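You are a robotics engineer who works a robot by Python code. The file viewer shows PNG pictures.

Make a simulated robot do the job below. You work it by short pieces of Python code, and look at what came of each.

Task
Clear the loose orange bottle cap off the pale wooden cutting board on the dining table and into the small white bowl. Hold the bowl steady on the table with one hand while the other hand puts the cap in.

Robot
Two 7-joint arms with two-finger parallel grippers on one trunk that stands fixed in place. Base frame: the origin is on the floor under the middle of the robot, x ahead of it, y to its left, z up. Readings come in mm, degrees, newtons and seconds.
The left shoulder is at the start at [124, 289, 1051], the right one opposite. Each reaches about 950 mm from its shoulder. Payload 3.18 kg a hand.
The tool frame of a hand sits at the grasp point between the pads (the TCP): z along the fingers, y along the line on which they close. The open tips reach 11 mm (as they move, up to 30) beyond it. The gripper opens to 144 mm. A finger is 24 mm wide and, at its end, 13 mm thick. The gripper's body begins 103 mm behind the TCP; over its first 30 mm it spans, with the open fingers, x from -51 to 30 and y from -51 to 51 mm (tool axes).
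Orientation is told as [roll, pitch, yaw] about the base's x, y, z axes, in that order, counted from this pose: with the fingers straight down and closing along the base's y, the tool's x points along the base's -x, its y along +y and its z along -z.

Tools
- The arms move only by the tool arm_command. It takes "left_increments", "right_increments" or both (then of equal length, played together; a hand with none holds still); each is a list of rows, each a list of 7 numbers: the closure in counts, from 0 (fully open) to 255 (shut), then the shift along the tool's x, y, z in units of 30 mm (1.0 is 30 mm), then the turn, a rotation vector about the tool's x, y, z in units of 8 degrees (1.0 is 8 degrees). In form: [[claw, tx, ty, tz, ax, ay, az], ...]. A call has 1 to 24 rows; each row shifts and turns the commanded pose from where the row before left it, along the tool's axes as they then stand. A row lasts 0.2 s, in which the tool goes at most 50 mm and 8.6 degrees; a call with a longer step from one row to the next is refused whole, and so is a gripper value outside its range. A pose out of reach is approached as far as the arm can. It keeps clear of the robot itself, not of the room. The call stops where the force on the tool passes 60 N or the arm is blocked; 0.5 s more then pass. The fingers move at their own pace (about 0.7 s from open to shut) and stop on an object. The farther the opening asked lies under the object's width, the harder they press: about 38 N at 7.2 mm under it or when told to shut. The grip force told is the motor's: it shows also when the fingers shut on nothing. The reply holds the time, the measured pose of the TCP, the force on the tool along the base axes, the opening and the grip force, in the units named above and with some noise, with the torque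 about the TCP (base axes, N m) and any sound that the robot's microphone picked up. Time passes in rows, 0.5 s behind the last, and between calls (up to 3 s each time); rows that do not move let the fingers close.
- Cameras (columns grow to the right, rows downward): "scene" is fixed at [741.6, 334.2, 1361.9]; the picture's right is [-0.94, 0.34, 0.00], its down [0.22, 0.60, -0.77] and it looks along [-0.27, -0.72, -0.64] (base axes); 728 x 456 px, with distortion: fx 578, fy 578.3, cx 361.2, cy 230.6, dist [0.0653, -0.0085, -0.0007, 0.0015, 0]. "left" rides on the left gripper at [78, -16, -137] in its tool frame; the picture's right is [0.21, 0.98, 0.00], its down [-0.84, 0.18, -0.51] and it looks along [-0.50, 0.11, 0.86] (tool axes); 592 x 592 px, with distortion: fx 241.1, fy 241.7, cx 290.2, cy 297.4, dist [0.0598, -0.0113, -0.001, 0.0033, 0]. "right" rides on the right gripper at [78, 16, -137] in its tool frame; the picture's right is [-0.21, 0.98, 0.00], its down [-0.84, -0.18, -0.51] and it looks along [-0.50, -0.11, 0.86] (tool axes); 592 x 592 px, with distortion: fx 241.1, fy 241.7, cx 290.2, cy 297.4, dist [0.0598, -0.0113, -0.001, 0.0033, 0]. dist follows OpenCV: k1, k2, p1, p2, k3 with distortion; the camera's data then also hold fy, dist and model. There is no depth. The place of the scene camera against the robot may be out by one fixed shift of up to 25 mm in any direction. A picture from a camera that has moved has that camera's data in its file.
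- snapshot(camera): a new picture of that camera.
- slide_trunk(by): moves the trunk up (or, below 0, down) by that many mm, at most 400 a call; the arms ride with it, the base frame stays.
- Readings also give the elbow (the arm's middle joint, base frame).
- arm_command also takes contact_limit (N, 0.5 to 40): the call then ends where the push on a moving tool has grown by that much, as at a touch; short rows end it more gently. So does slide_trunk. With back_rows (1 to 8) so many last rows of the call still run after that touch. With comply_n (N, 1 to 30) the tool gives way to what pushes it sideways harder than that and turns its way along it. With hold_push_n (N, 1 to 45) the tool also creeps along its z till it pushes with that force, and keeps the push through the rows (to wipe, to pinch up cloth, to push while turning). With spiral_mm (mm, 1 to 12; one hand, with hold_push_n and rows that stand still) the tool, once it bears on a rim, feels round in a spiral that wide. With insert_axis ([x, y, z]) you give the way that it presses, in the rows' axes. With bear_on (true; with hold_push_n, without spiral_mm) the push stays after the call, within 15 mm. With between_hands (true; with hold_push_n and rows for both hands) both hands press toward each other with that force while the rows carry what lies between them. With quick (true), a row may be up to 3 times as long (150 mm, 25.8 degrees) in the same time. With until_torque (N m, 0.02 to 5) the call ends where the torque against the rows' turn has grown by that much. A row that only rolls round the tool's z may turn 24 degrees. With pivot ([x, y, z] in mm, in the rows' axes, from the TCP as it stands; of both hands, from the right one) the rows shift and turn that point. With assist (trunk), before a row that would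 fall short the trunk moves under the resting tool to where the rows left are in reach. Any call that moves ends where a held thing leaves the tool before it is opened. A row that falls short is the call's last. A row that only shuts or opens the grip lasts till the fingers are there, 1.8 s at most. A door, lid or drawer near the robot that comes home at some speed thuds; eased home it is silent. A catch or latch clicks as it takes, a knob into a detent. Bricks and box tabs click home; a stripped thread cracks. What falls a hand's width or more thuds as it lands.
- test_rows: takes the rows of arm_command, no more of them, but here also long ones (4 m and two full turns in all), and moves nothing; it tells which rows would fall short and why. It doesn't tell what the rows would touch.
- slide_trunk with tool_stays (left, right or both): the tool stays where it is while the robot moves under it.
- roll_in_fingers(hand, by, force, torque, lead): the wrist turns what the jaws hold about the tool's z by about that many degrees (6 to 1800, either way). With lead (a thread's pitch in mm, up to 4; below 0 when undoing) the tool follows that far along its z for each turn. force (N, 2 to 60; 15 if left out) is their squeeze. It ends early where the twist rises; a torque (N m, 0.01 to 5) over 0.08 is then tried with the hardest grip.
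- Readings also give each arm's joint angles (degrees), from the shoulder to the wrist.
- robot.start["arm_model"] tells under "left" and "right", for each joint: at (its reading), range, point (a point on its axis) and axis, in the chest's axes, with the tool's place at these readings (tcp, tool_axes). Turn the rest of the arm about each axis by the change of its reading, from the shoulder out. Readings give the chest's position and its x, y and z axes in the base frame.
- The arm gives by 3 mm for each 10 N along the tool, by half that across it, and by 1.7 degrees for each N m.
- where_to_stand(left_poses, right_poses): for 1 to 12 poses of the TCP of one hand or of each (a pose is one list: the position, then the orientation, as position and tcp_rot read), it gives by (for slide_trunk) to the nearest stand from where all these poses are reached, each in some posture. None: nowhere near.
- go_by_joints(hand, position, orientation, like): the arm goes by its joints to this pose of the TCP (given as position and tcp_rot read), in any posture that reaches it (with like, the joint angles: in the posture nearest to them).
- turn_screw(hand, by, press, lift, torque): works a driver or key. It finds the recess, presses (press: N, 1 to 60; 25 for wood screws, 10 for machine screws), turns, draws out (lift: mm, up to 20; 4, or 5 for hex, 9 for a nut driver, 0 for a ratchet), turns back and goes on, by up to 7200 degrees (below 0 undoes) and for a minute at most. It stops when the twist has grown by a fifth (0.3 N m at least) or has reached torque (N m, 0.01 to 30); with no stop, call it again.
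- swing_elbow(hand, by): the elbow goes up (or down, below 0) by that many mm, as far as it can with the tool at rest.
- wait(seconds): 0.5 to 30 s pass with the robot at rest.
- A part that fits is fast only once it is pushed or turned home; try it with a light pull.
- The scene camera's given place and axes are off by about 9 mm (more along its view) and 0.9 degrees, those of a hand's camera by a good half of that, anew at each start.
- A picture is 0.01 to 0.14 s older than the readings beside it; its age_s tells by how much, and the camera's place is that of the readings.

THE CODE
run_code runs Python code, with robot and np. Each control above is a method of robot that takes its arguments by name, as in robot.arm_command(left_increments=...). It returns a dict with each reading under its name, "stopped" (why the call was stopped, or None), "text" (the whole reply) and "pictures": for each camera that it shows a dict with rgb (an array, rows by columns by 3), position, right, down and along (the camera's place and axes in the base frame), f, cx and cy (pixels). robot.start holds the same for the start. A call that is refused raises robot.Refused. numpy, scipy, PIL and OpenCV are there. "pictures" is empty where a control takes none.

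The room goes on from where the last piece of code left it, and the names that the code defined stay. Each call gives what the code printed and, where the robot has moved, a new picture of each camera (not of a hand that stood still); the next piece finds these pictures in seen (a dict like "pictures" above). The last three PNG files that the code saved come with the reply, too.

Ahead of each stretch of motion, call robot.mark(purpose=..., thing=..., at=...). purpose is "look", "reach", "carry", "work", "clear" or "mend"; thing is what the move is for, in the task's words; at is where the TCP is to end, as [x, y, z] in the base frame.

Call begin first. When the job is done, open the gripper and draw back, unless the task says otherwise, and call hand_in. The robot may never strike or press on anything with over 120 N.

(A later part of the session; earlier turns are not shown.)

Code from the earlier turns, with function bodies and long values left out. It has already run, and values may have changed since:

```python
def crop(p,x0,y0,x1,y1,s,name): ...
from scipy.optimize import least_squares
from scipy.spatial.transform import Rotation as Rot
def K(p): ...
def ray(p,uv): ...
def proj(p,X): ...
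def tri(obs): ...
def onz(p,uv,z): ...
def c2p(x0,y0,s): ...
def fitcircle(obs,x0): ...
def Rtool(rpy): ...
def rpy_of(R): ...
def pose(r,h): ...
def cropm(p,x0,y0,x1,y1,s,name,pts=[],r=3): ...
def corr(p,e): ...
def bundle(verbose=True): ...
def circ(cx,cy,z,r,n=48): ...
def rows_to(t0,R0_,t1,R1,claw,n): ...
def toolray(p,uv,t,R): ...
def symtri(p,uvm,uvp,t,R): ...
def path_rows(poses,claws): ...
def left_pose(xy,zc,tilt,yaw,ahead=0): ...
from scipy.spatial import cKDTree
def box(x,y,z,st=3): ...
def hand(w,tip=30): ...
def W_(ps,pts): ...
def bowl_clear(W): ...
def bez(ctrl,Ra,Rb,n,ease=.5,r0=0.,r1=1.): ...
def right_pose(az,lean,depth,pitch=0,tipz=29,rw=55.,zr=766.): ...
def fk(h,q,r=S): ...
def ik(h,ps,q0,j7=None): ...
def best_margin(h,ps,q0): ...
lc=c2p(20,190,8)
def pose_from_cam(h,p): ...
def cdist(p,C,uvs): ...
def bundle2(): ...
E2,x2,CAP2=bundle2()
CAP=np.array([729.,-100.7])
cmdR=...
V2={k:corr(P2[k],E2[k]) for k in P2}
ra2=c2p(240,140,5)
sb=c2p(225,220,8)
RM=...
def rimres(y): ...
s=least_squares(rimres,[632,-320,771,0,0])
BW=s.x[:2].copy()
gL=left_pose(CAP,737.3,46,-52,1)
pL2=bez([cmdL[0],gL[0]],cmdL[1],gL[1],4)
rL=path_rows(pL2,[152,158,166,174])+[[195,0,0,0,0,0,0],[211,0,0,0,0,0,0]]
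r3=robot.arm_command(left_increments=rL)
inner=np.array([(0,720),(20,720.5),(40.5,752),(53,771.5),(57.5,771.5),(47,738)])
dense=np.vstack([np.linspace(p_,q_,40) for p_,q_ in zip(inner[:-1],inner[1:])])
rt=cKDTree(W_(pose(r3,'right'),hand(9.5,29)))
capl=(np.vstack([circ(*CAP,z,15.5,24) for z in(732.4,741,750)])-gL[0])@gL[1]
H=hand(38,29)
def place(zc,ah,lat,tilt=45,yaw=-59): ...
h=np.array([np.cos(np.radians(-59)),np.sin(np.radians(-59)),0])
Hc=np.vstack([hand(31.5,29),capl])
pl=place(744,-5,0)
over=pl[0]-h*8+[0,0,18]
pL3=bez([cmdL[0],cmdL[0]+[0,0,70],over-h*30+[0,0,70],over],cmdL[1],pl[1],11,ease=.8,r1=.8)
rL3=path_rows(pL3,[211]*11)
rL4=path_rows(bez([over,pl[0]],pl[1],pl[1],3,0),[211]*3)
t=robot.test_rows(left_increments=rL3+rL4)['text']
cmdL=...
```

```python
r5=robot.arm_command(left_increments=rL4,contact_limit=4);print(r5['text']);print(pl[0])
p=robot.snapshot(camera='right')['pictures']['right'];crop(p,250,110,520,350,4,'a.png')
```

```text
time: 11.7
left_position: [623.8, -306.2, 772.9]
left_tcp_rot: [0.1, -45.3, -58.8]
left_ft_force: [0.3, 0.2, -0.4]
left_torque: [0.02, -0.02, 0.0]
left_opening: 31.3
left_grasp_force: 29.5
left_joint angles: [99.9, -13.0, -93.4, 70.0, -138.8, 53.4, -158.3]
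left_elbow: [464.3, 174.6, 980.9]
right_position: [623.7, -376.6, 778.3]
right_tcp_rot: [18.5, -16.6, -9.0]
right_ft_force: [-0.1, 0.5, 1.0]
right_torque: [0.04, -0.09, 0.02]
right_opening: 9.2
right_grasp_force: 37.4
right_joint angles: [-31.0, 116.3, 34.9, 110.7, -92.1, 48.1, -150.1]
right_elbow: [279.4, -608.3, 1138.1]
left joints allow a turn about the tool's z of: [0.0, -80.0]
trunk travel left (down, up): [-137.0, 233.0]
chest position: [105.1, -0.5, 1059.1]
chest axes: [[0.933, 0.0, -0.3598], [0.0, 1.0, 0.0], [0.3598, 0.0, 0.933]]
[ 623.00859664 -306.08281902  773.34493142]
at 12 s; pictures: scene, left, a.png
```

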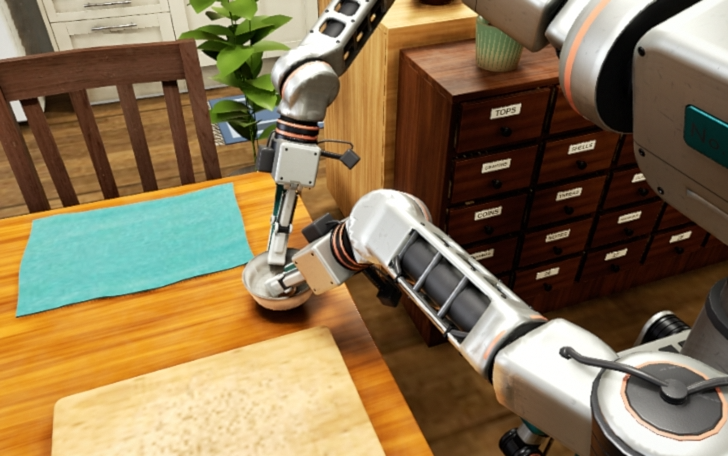

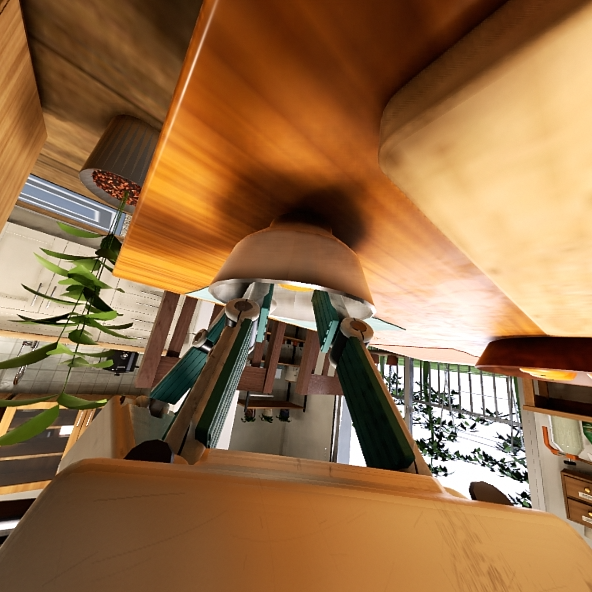

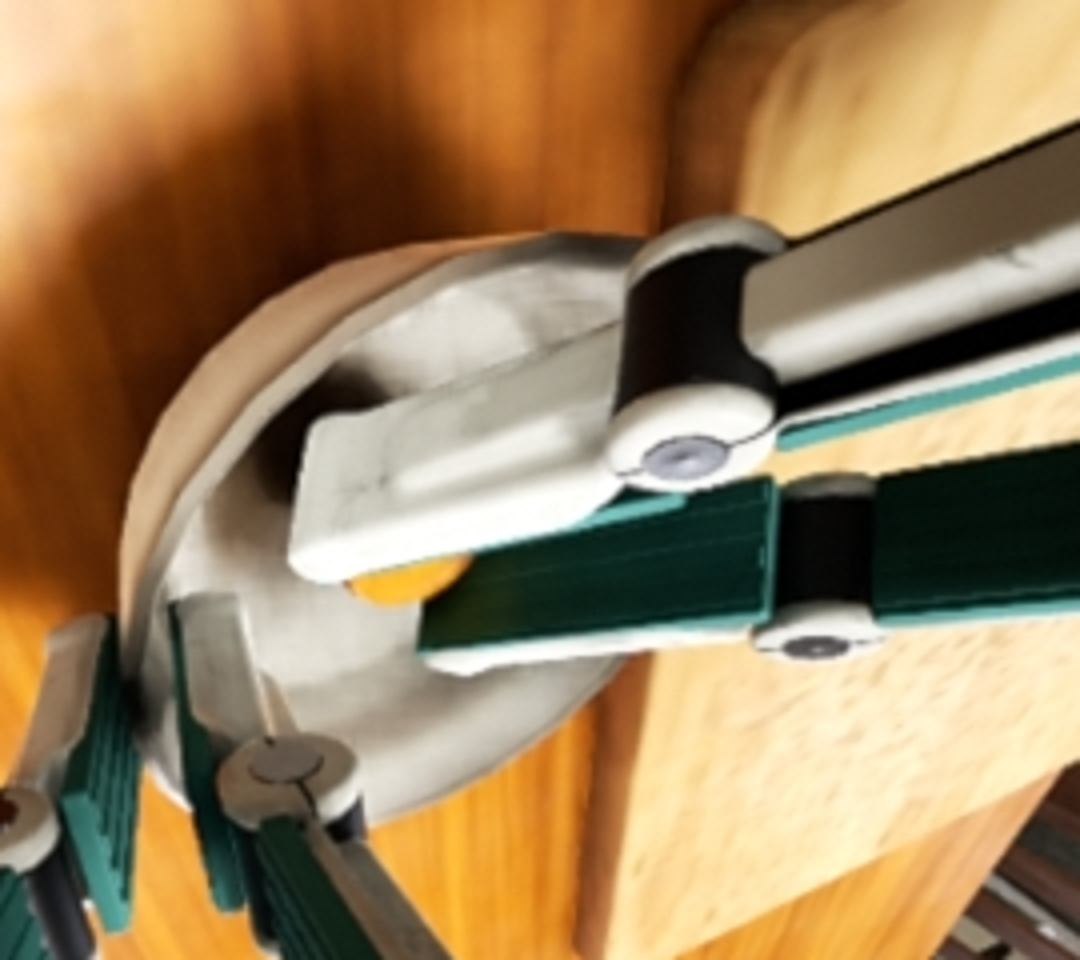

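```python
cmdL=pl
endL=pl[0]-h*140+[0,0,135]
pL5=bez([pl[0],pl[0]-h*25+[0,0,55],endL],pl[1],pl[1],7,ease=.8)
rL5=[[188,0,0,0,0,0,0],[188,0,0,0,0,0,0]]+path_rows(pL5,[188,188,170,120,60,0,0])
t=robot.test_rows(left_increments=rL5)['text'];print(t)
if t.startswith('every row'):
    robot.mark(purpose='clear',thing='orange bottle cap',at=[float(v) for v in endL])
    r6=robot.arm_command(left_increments=rL5);print(r6['text']);cmdL=pL5[-1]
    p=robot.snapshot(camera='right')['pictures']['right'];crop(p,250,110,520,350,4,'a.png')
```

```text
every row is in reach
time: 14.5
left_position: [551.2, -186.2, 908.1]
left_tcp_rot: [0.0, -45.1, -58.7]
left_ft_force: [0.0, 0.6, 1.2]
left_torque: [0.0, -0.01, -0.01]
left_opening: 144.2
left_grasp_force: 0.1
left_joint angles: [120.3, 7.0, -93.3, 107.1, -133.7, 62.8, -143.2]
left_elbow: [485.3, 300.9, 1109.9]
right_position: [623.7, -376.6, 778.3]
right_tcp_rot: [18.5, -16.7, -9.0]
right_ft_force: [0.3, -0.8, 0.9]
right_torque: [0.05, -0.11, -0.01]
right_opening: 9.2
right_grasp_force: 38.2
right_joint angles: [-31.2, 116.4, 34.8, 110.6, -92.1, 47.9, -150.0]
right_elbow: [279.4, -607.3, 1141.4]
left joints allow a turn about the tool's z of: [60.0, -350.0]
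trunk travel left (down, up): [-137.0, 233.0]
chest position: [105.4, 0.2, 1057.9]
chest axes: [[0.9337, 0.0001, -0.358], [-0.0001, 1.0, 0.0], [0.358, 0.0, 0.9337]]
at 14 s; pictures: scene, left, a.png
```

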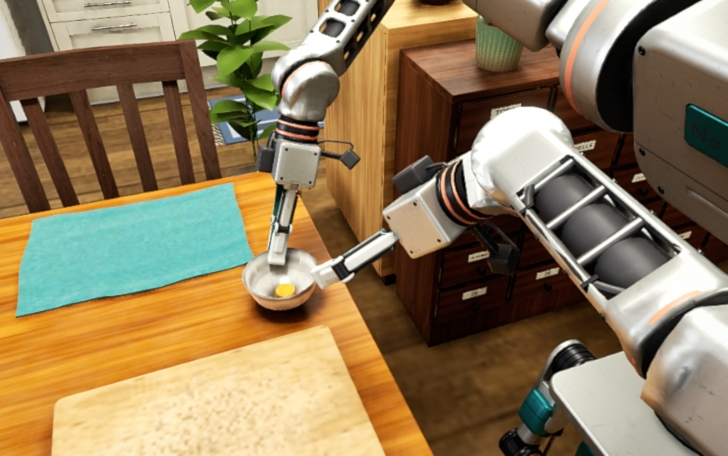

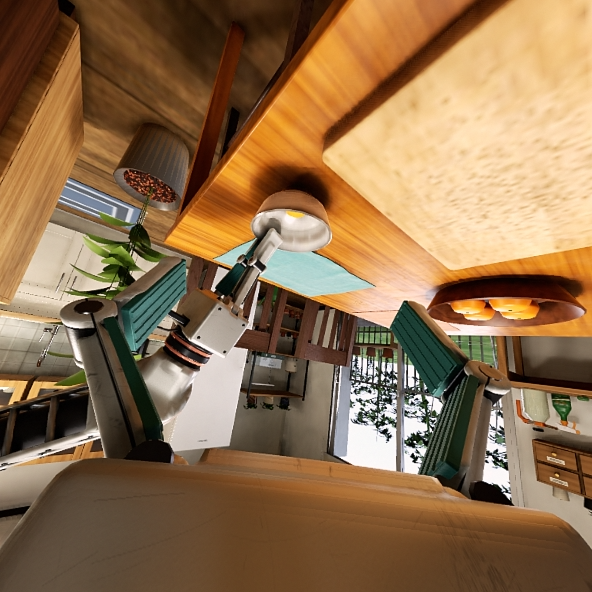

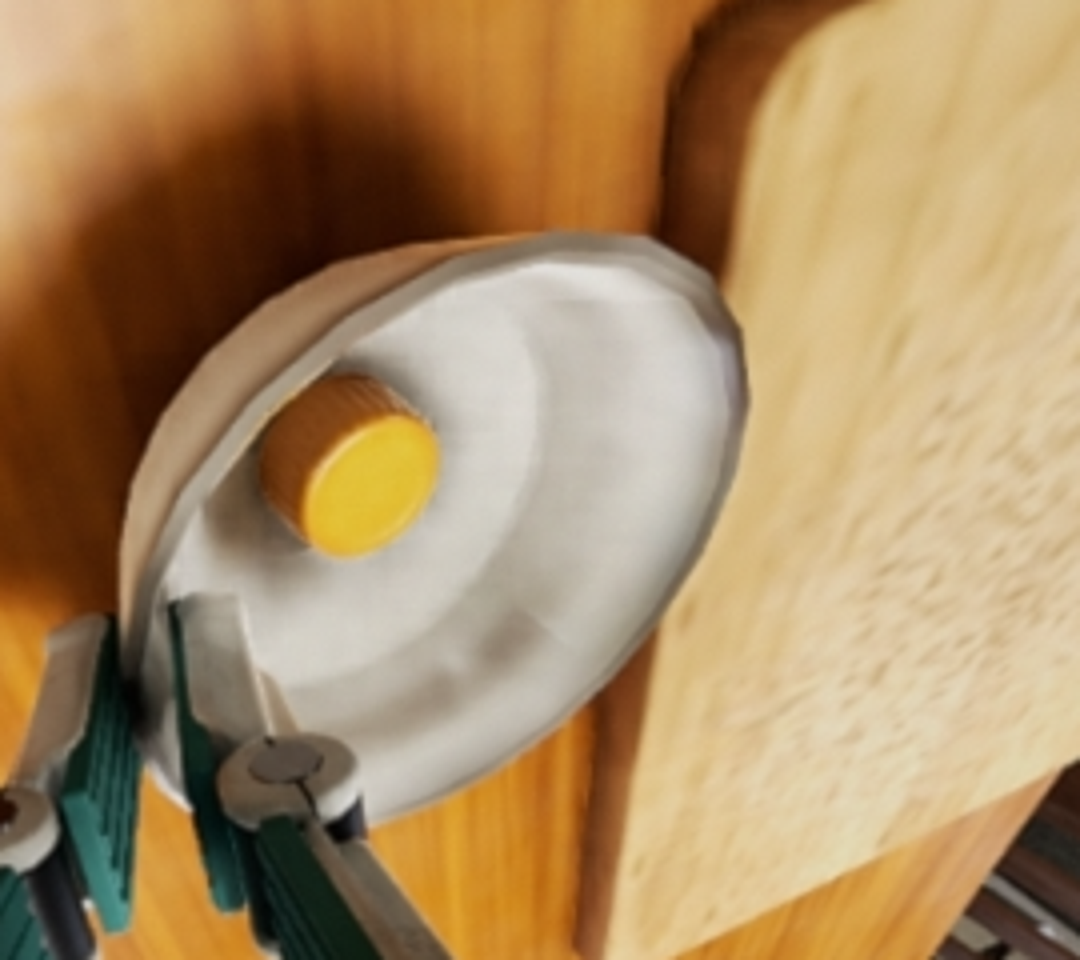

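```python
endR=cmdR[0]-cmdR[1][:,2]*150
pR5=bez([cmdR[0],endR],cmdR[1],cmdR[1],6,ease=.8)
rR5=[[215,0,0,0,0,0,0],[198,0,0,0,0,0,0]]+path_rows(pR5,[190,175,130,70,0,0])
t=robot.test_rows(right_increments=rR5)['text'];print(t)
if t.startswith('every row'):
    robot.mark(purpose='clear',thing='small white bowl',at=[float(v) for v in endR])
    r7=robot.arm_command(right_increments=rR5);print(r7['text'])
    p=robot.snapshot(camera='scene')['pictures']['scene'];cropm(p,225,220,345,330,8,'a.png',proj(corr(p,E2['scene']),circ(629.2,-320.5,770.6,57.3)),1)
```

```text
every row is in reach
time: 17.1
left_position: [551.3, -186.2, 908.0]
left_tcp_rot: [0.1, -45.1, -58.8]
left_ft_force: [0.2, 0.3, -1.3]
left_torque: [-0.02, 0.0, -0.02]
left_opening: 144.2
left_grasp_force: 0.1
left_joint angles: [120.4, 7.0, -93.2, 107.2, -133.7, 62.9, -143.2]
left_elbow: [484.1, 301.8, 1108.6]
right_position: [577.4, -416.5, 915.9]
right_tcp_rot: [18.5, -16.3, -9.3]
right_ft_force: [-0.7, -0.7, -0.7]
right_torque: [-0.06, 0.0, 0.04]
right_opening: 143.9
right_grasp_force: 0.0
right_joint angles: [-4.9, 104.9, 32.6, 114.5, -93.2, 77.3, -164.3]
right_elbow: [194.9, -632.0, 1138.3]
right joints allow a turn about the tool's z of: [330.0, 0.0]
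trunk travel left (down, up): [-137.0, 233.0]
chest position: [105.9, 0.2, 1057.4]
chest axes: [[0.9331, 0.0, -0.3597], [0.0, 1.0, 0.0], [0.3597, 0.0, 0.9331]]
at 17 s; pictures: scene, right, a.png
```

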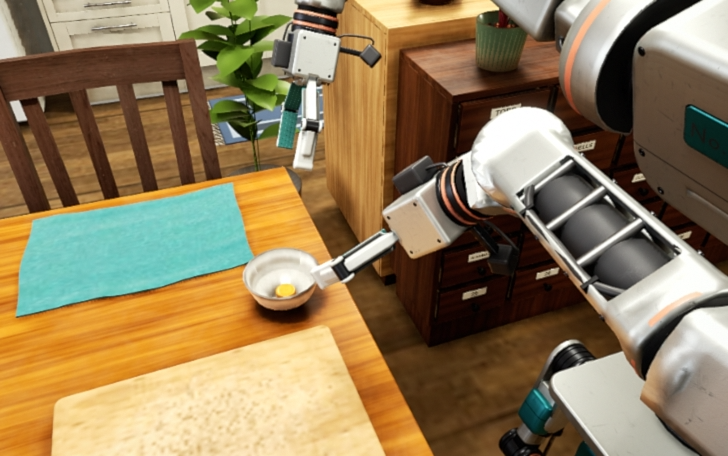

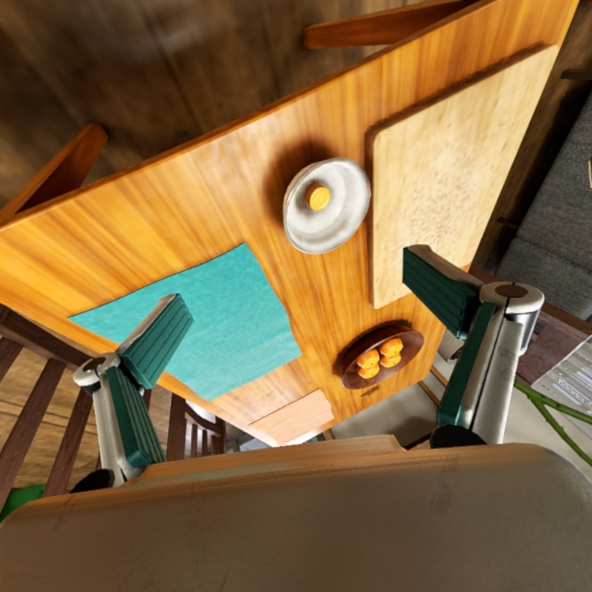

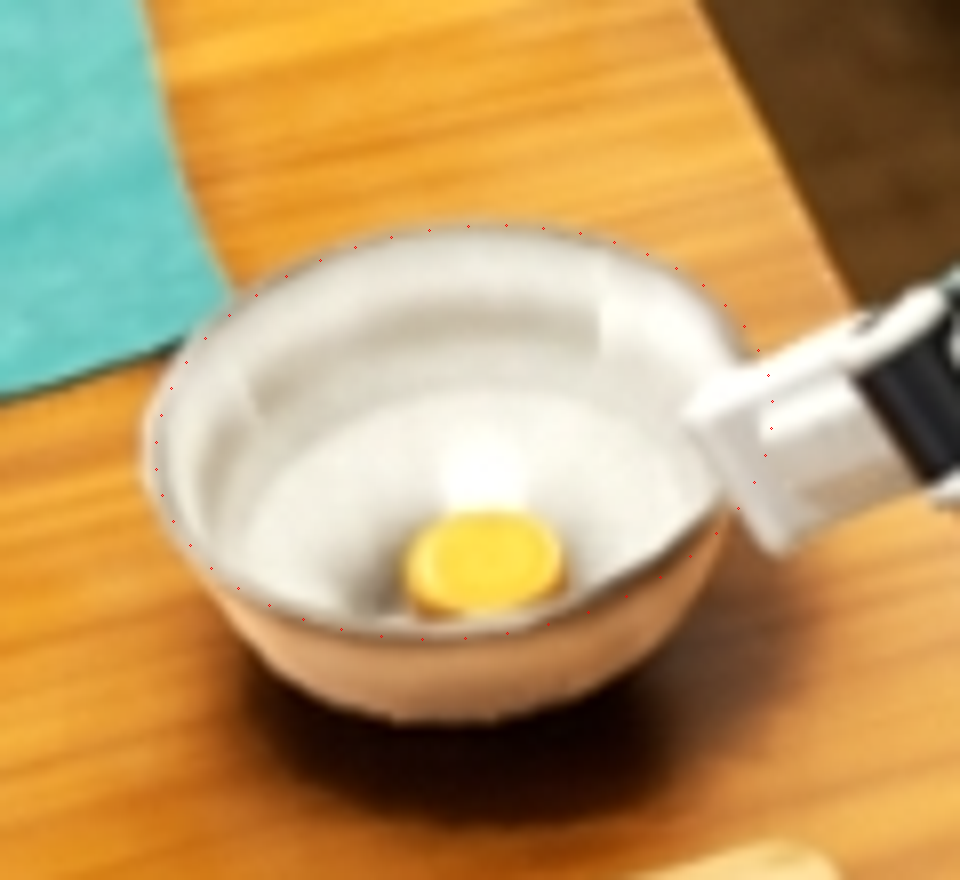

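Request:
hand_in()

```text
Handed in.
```

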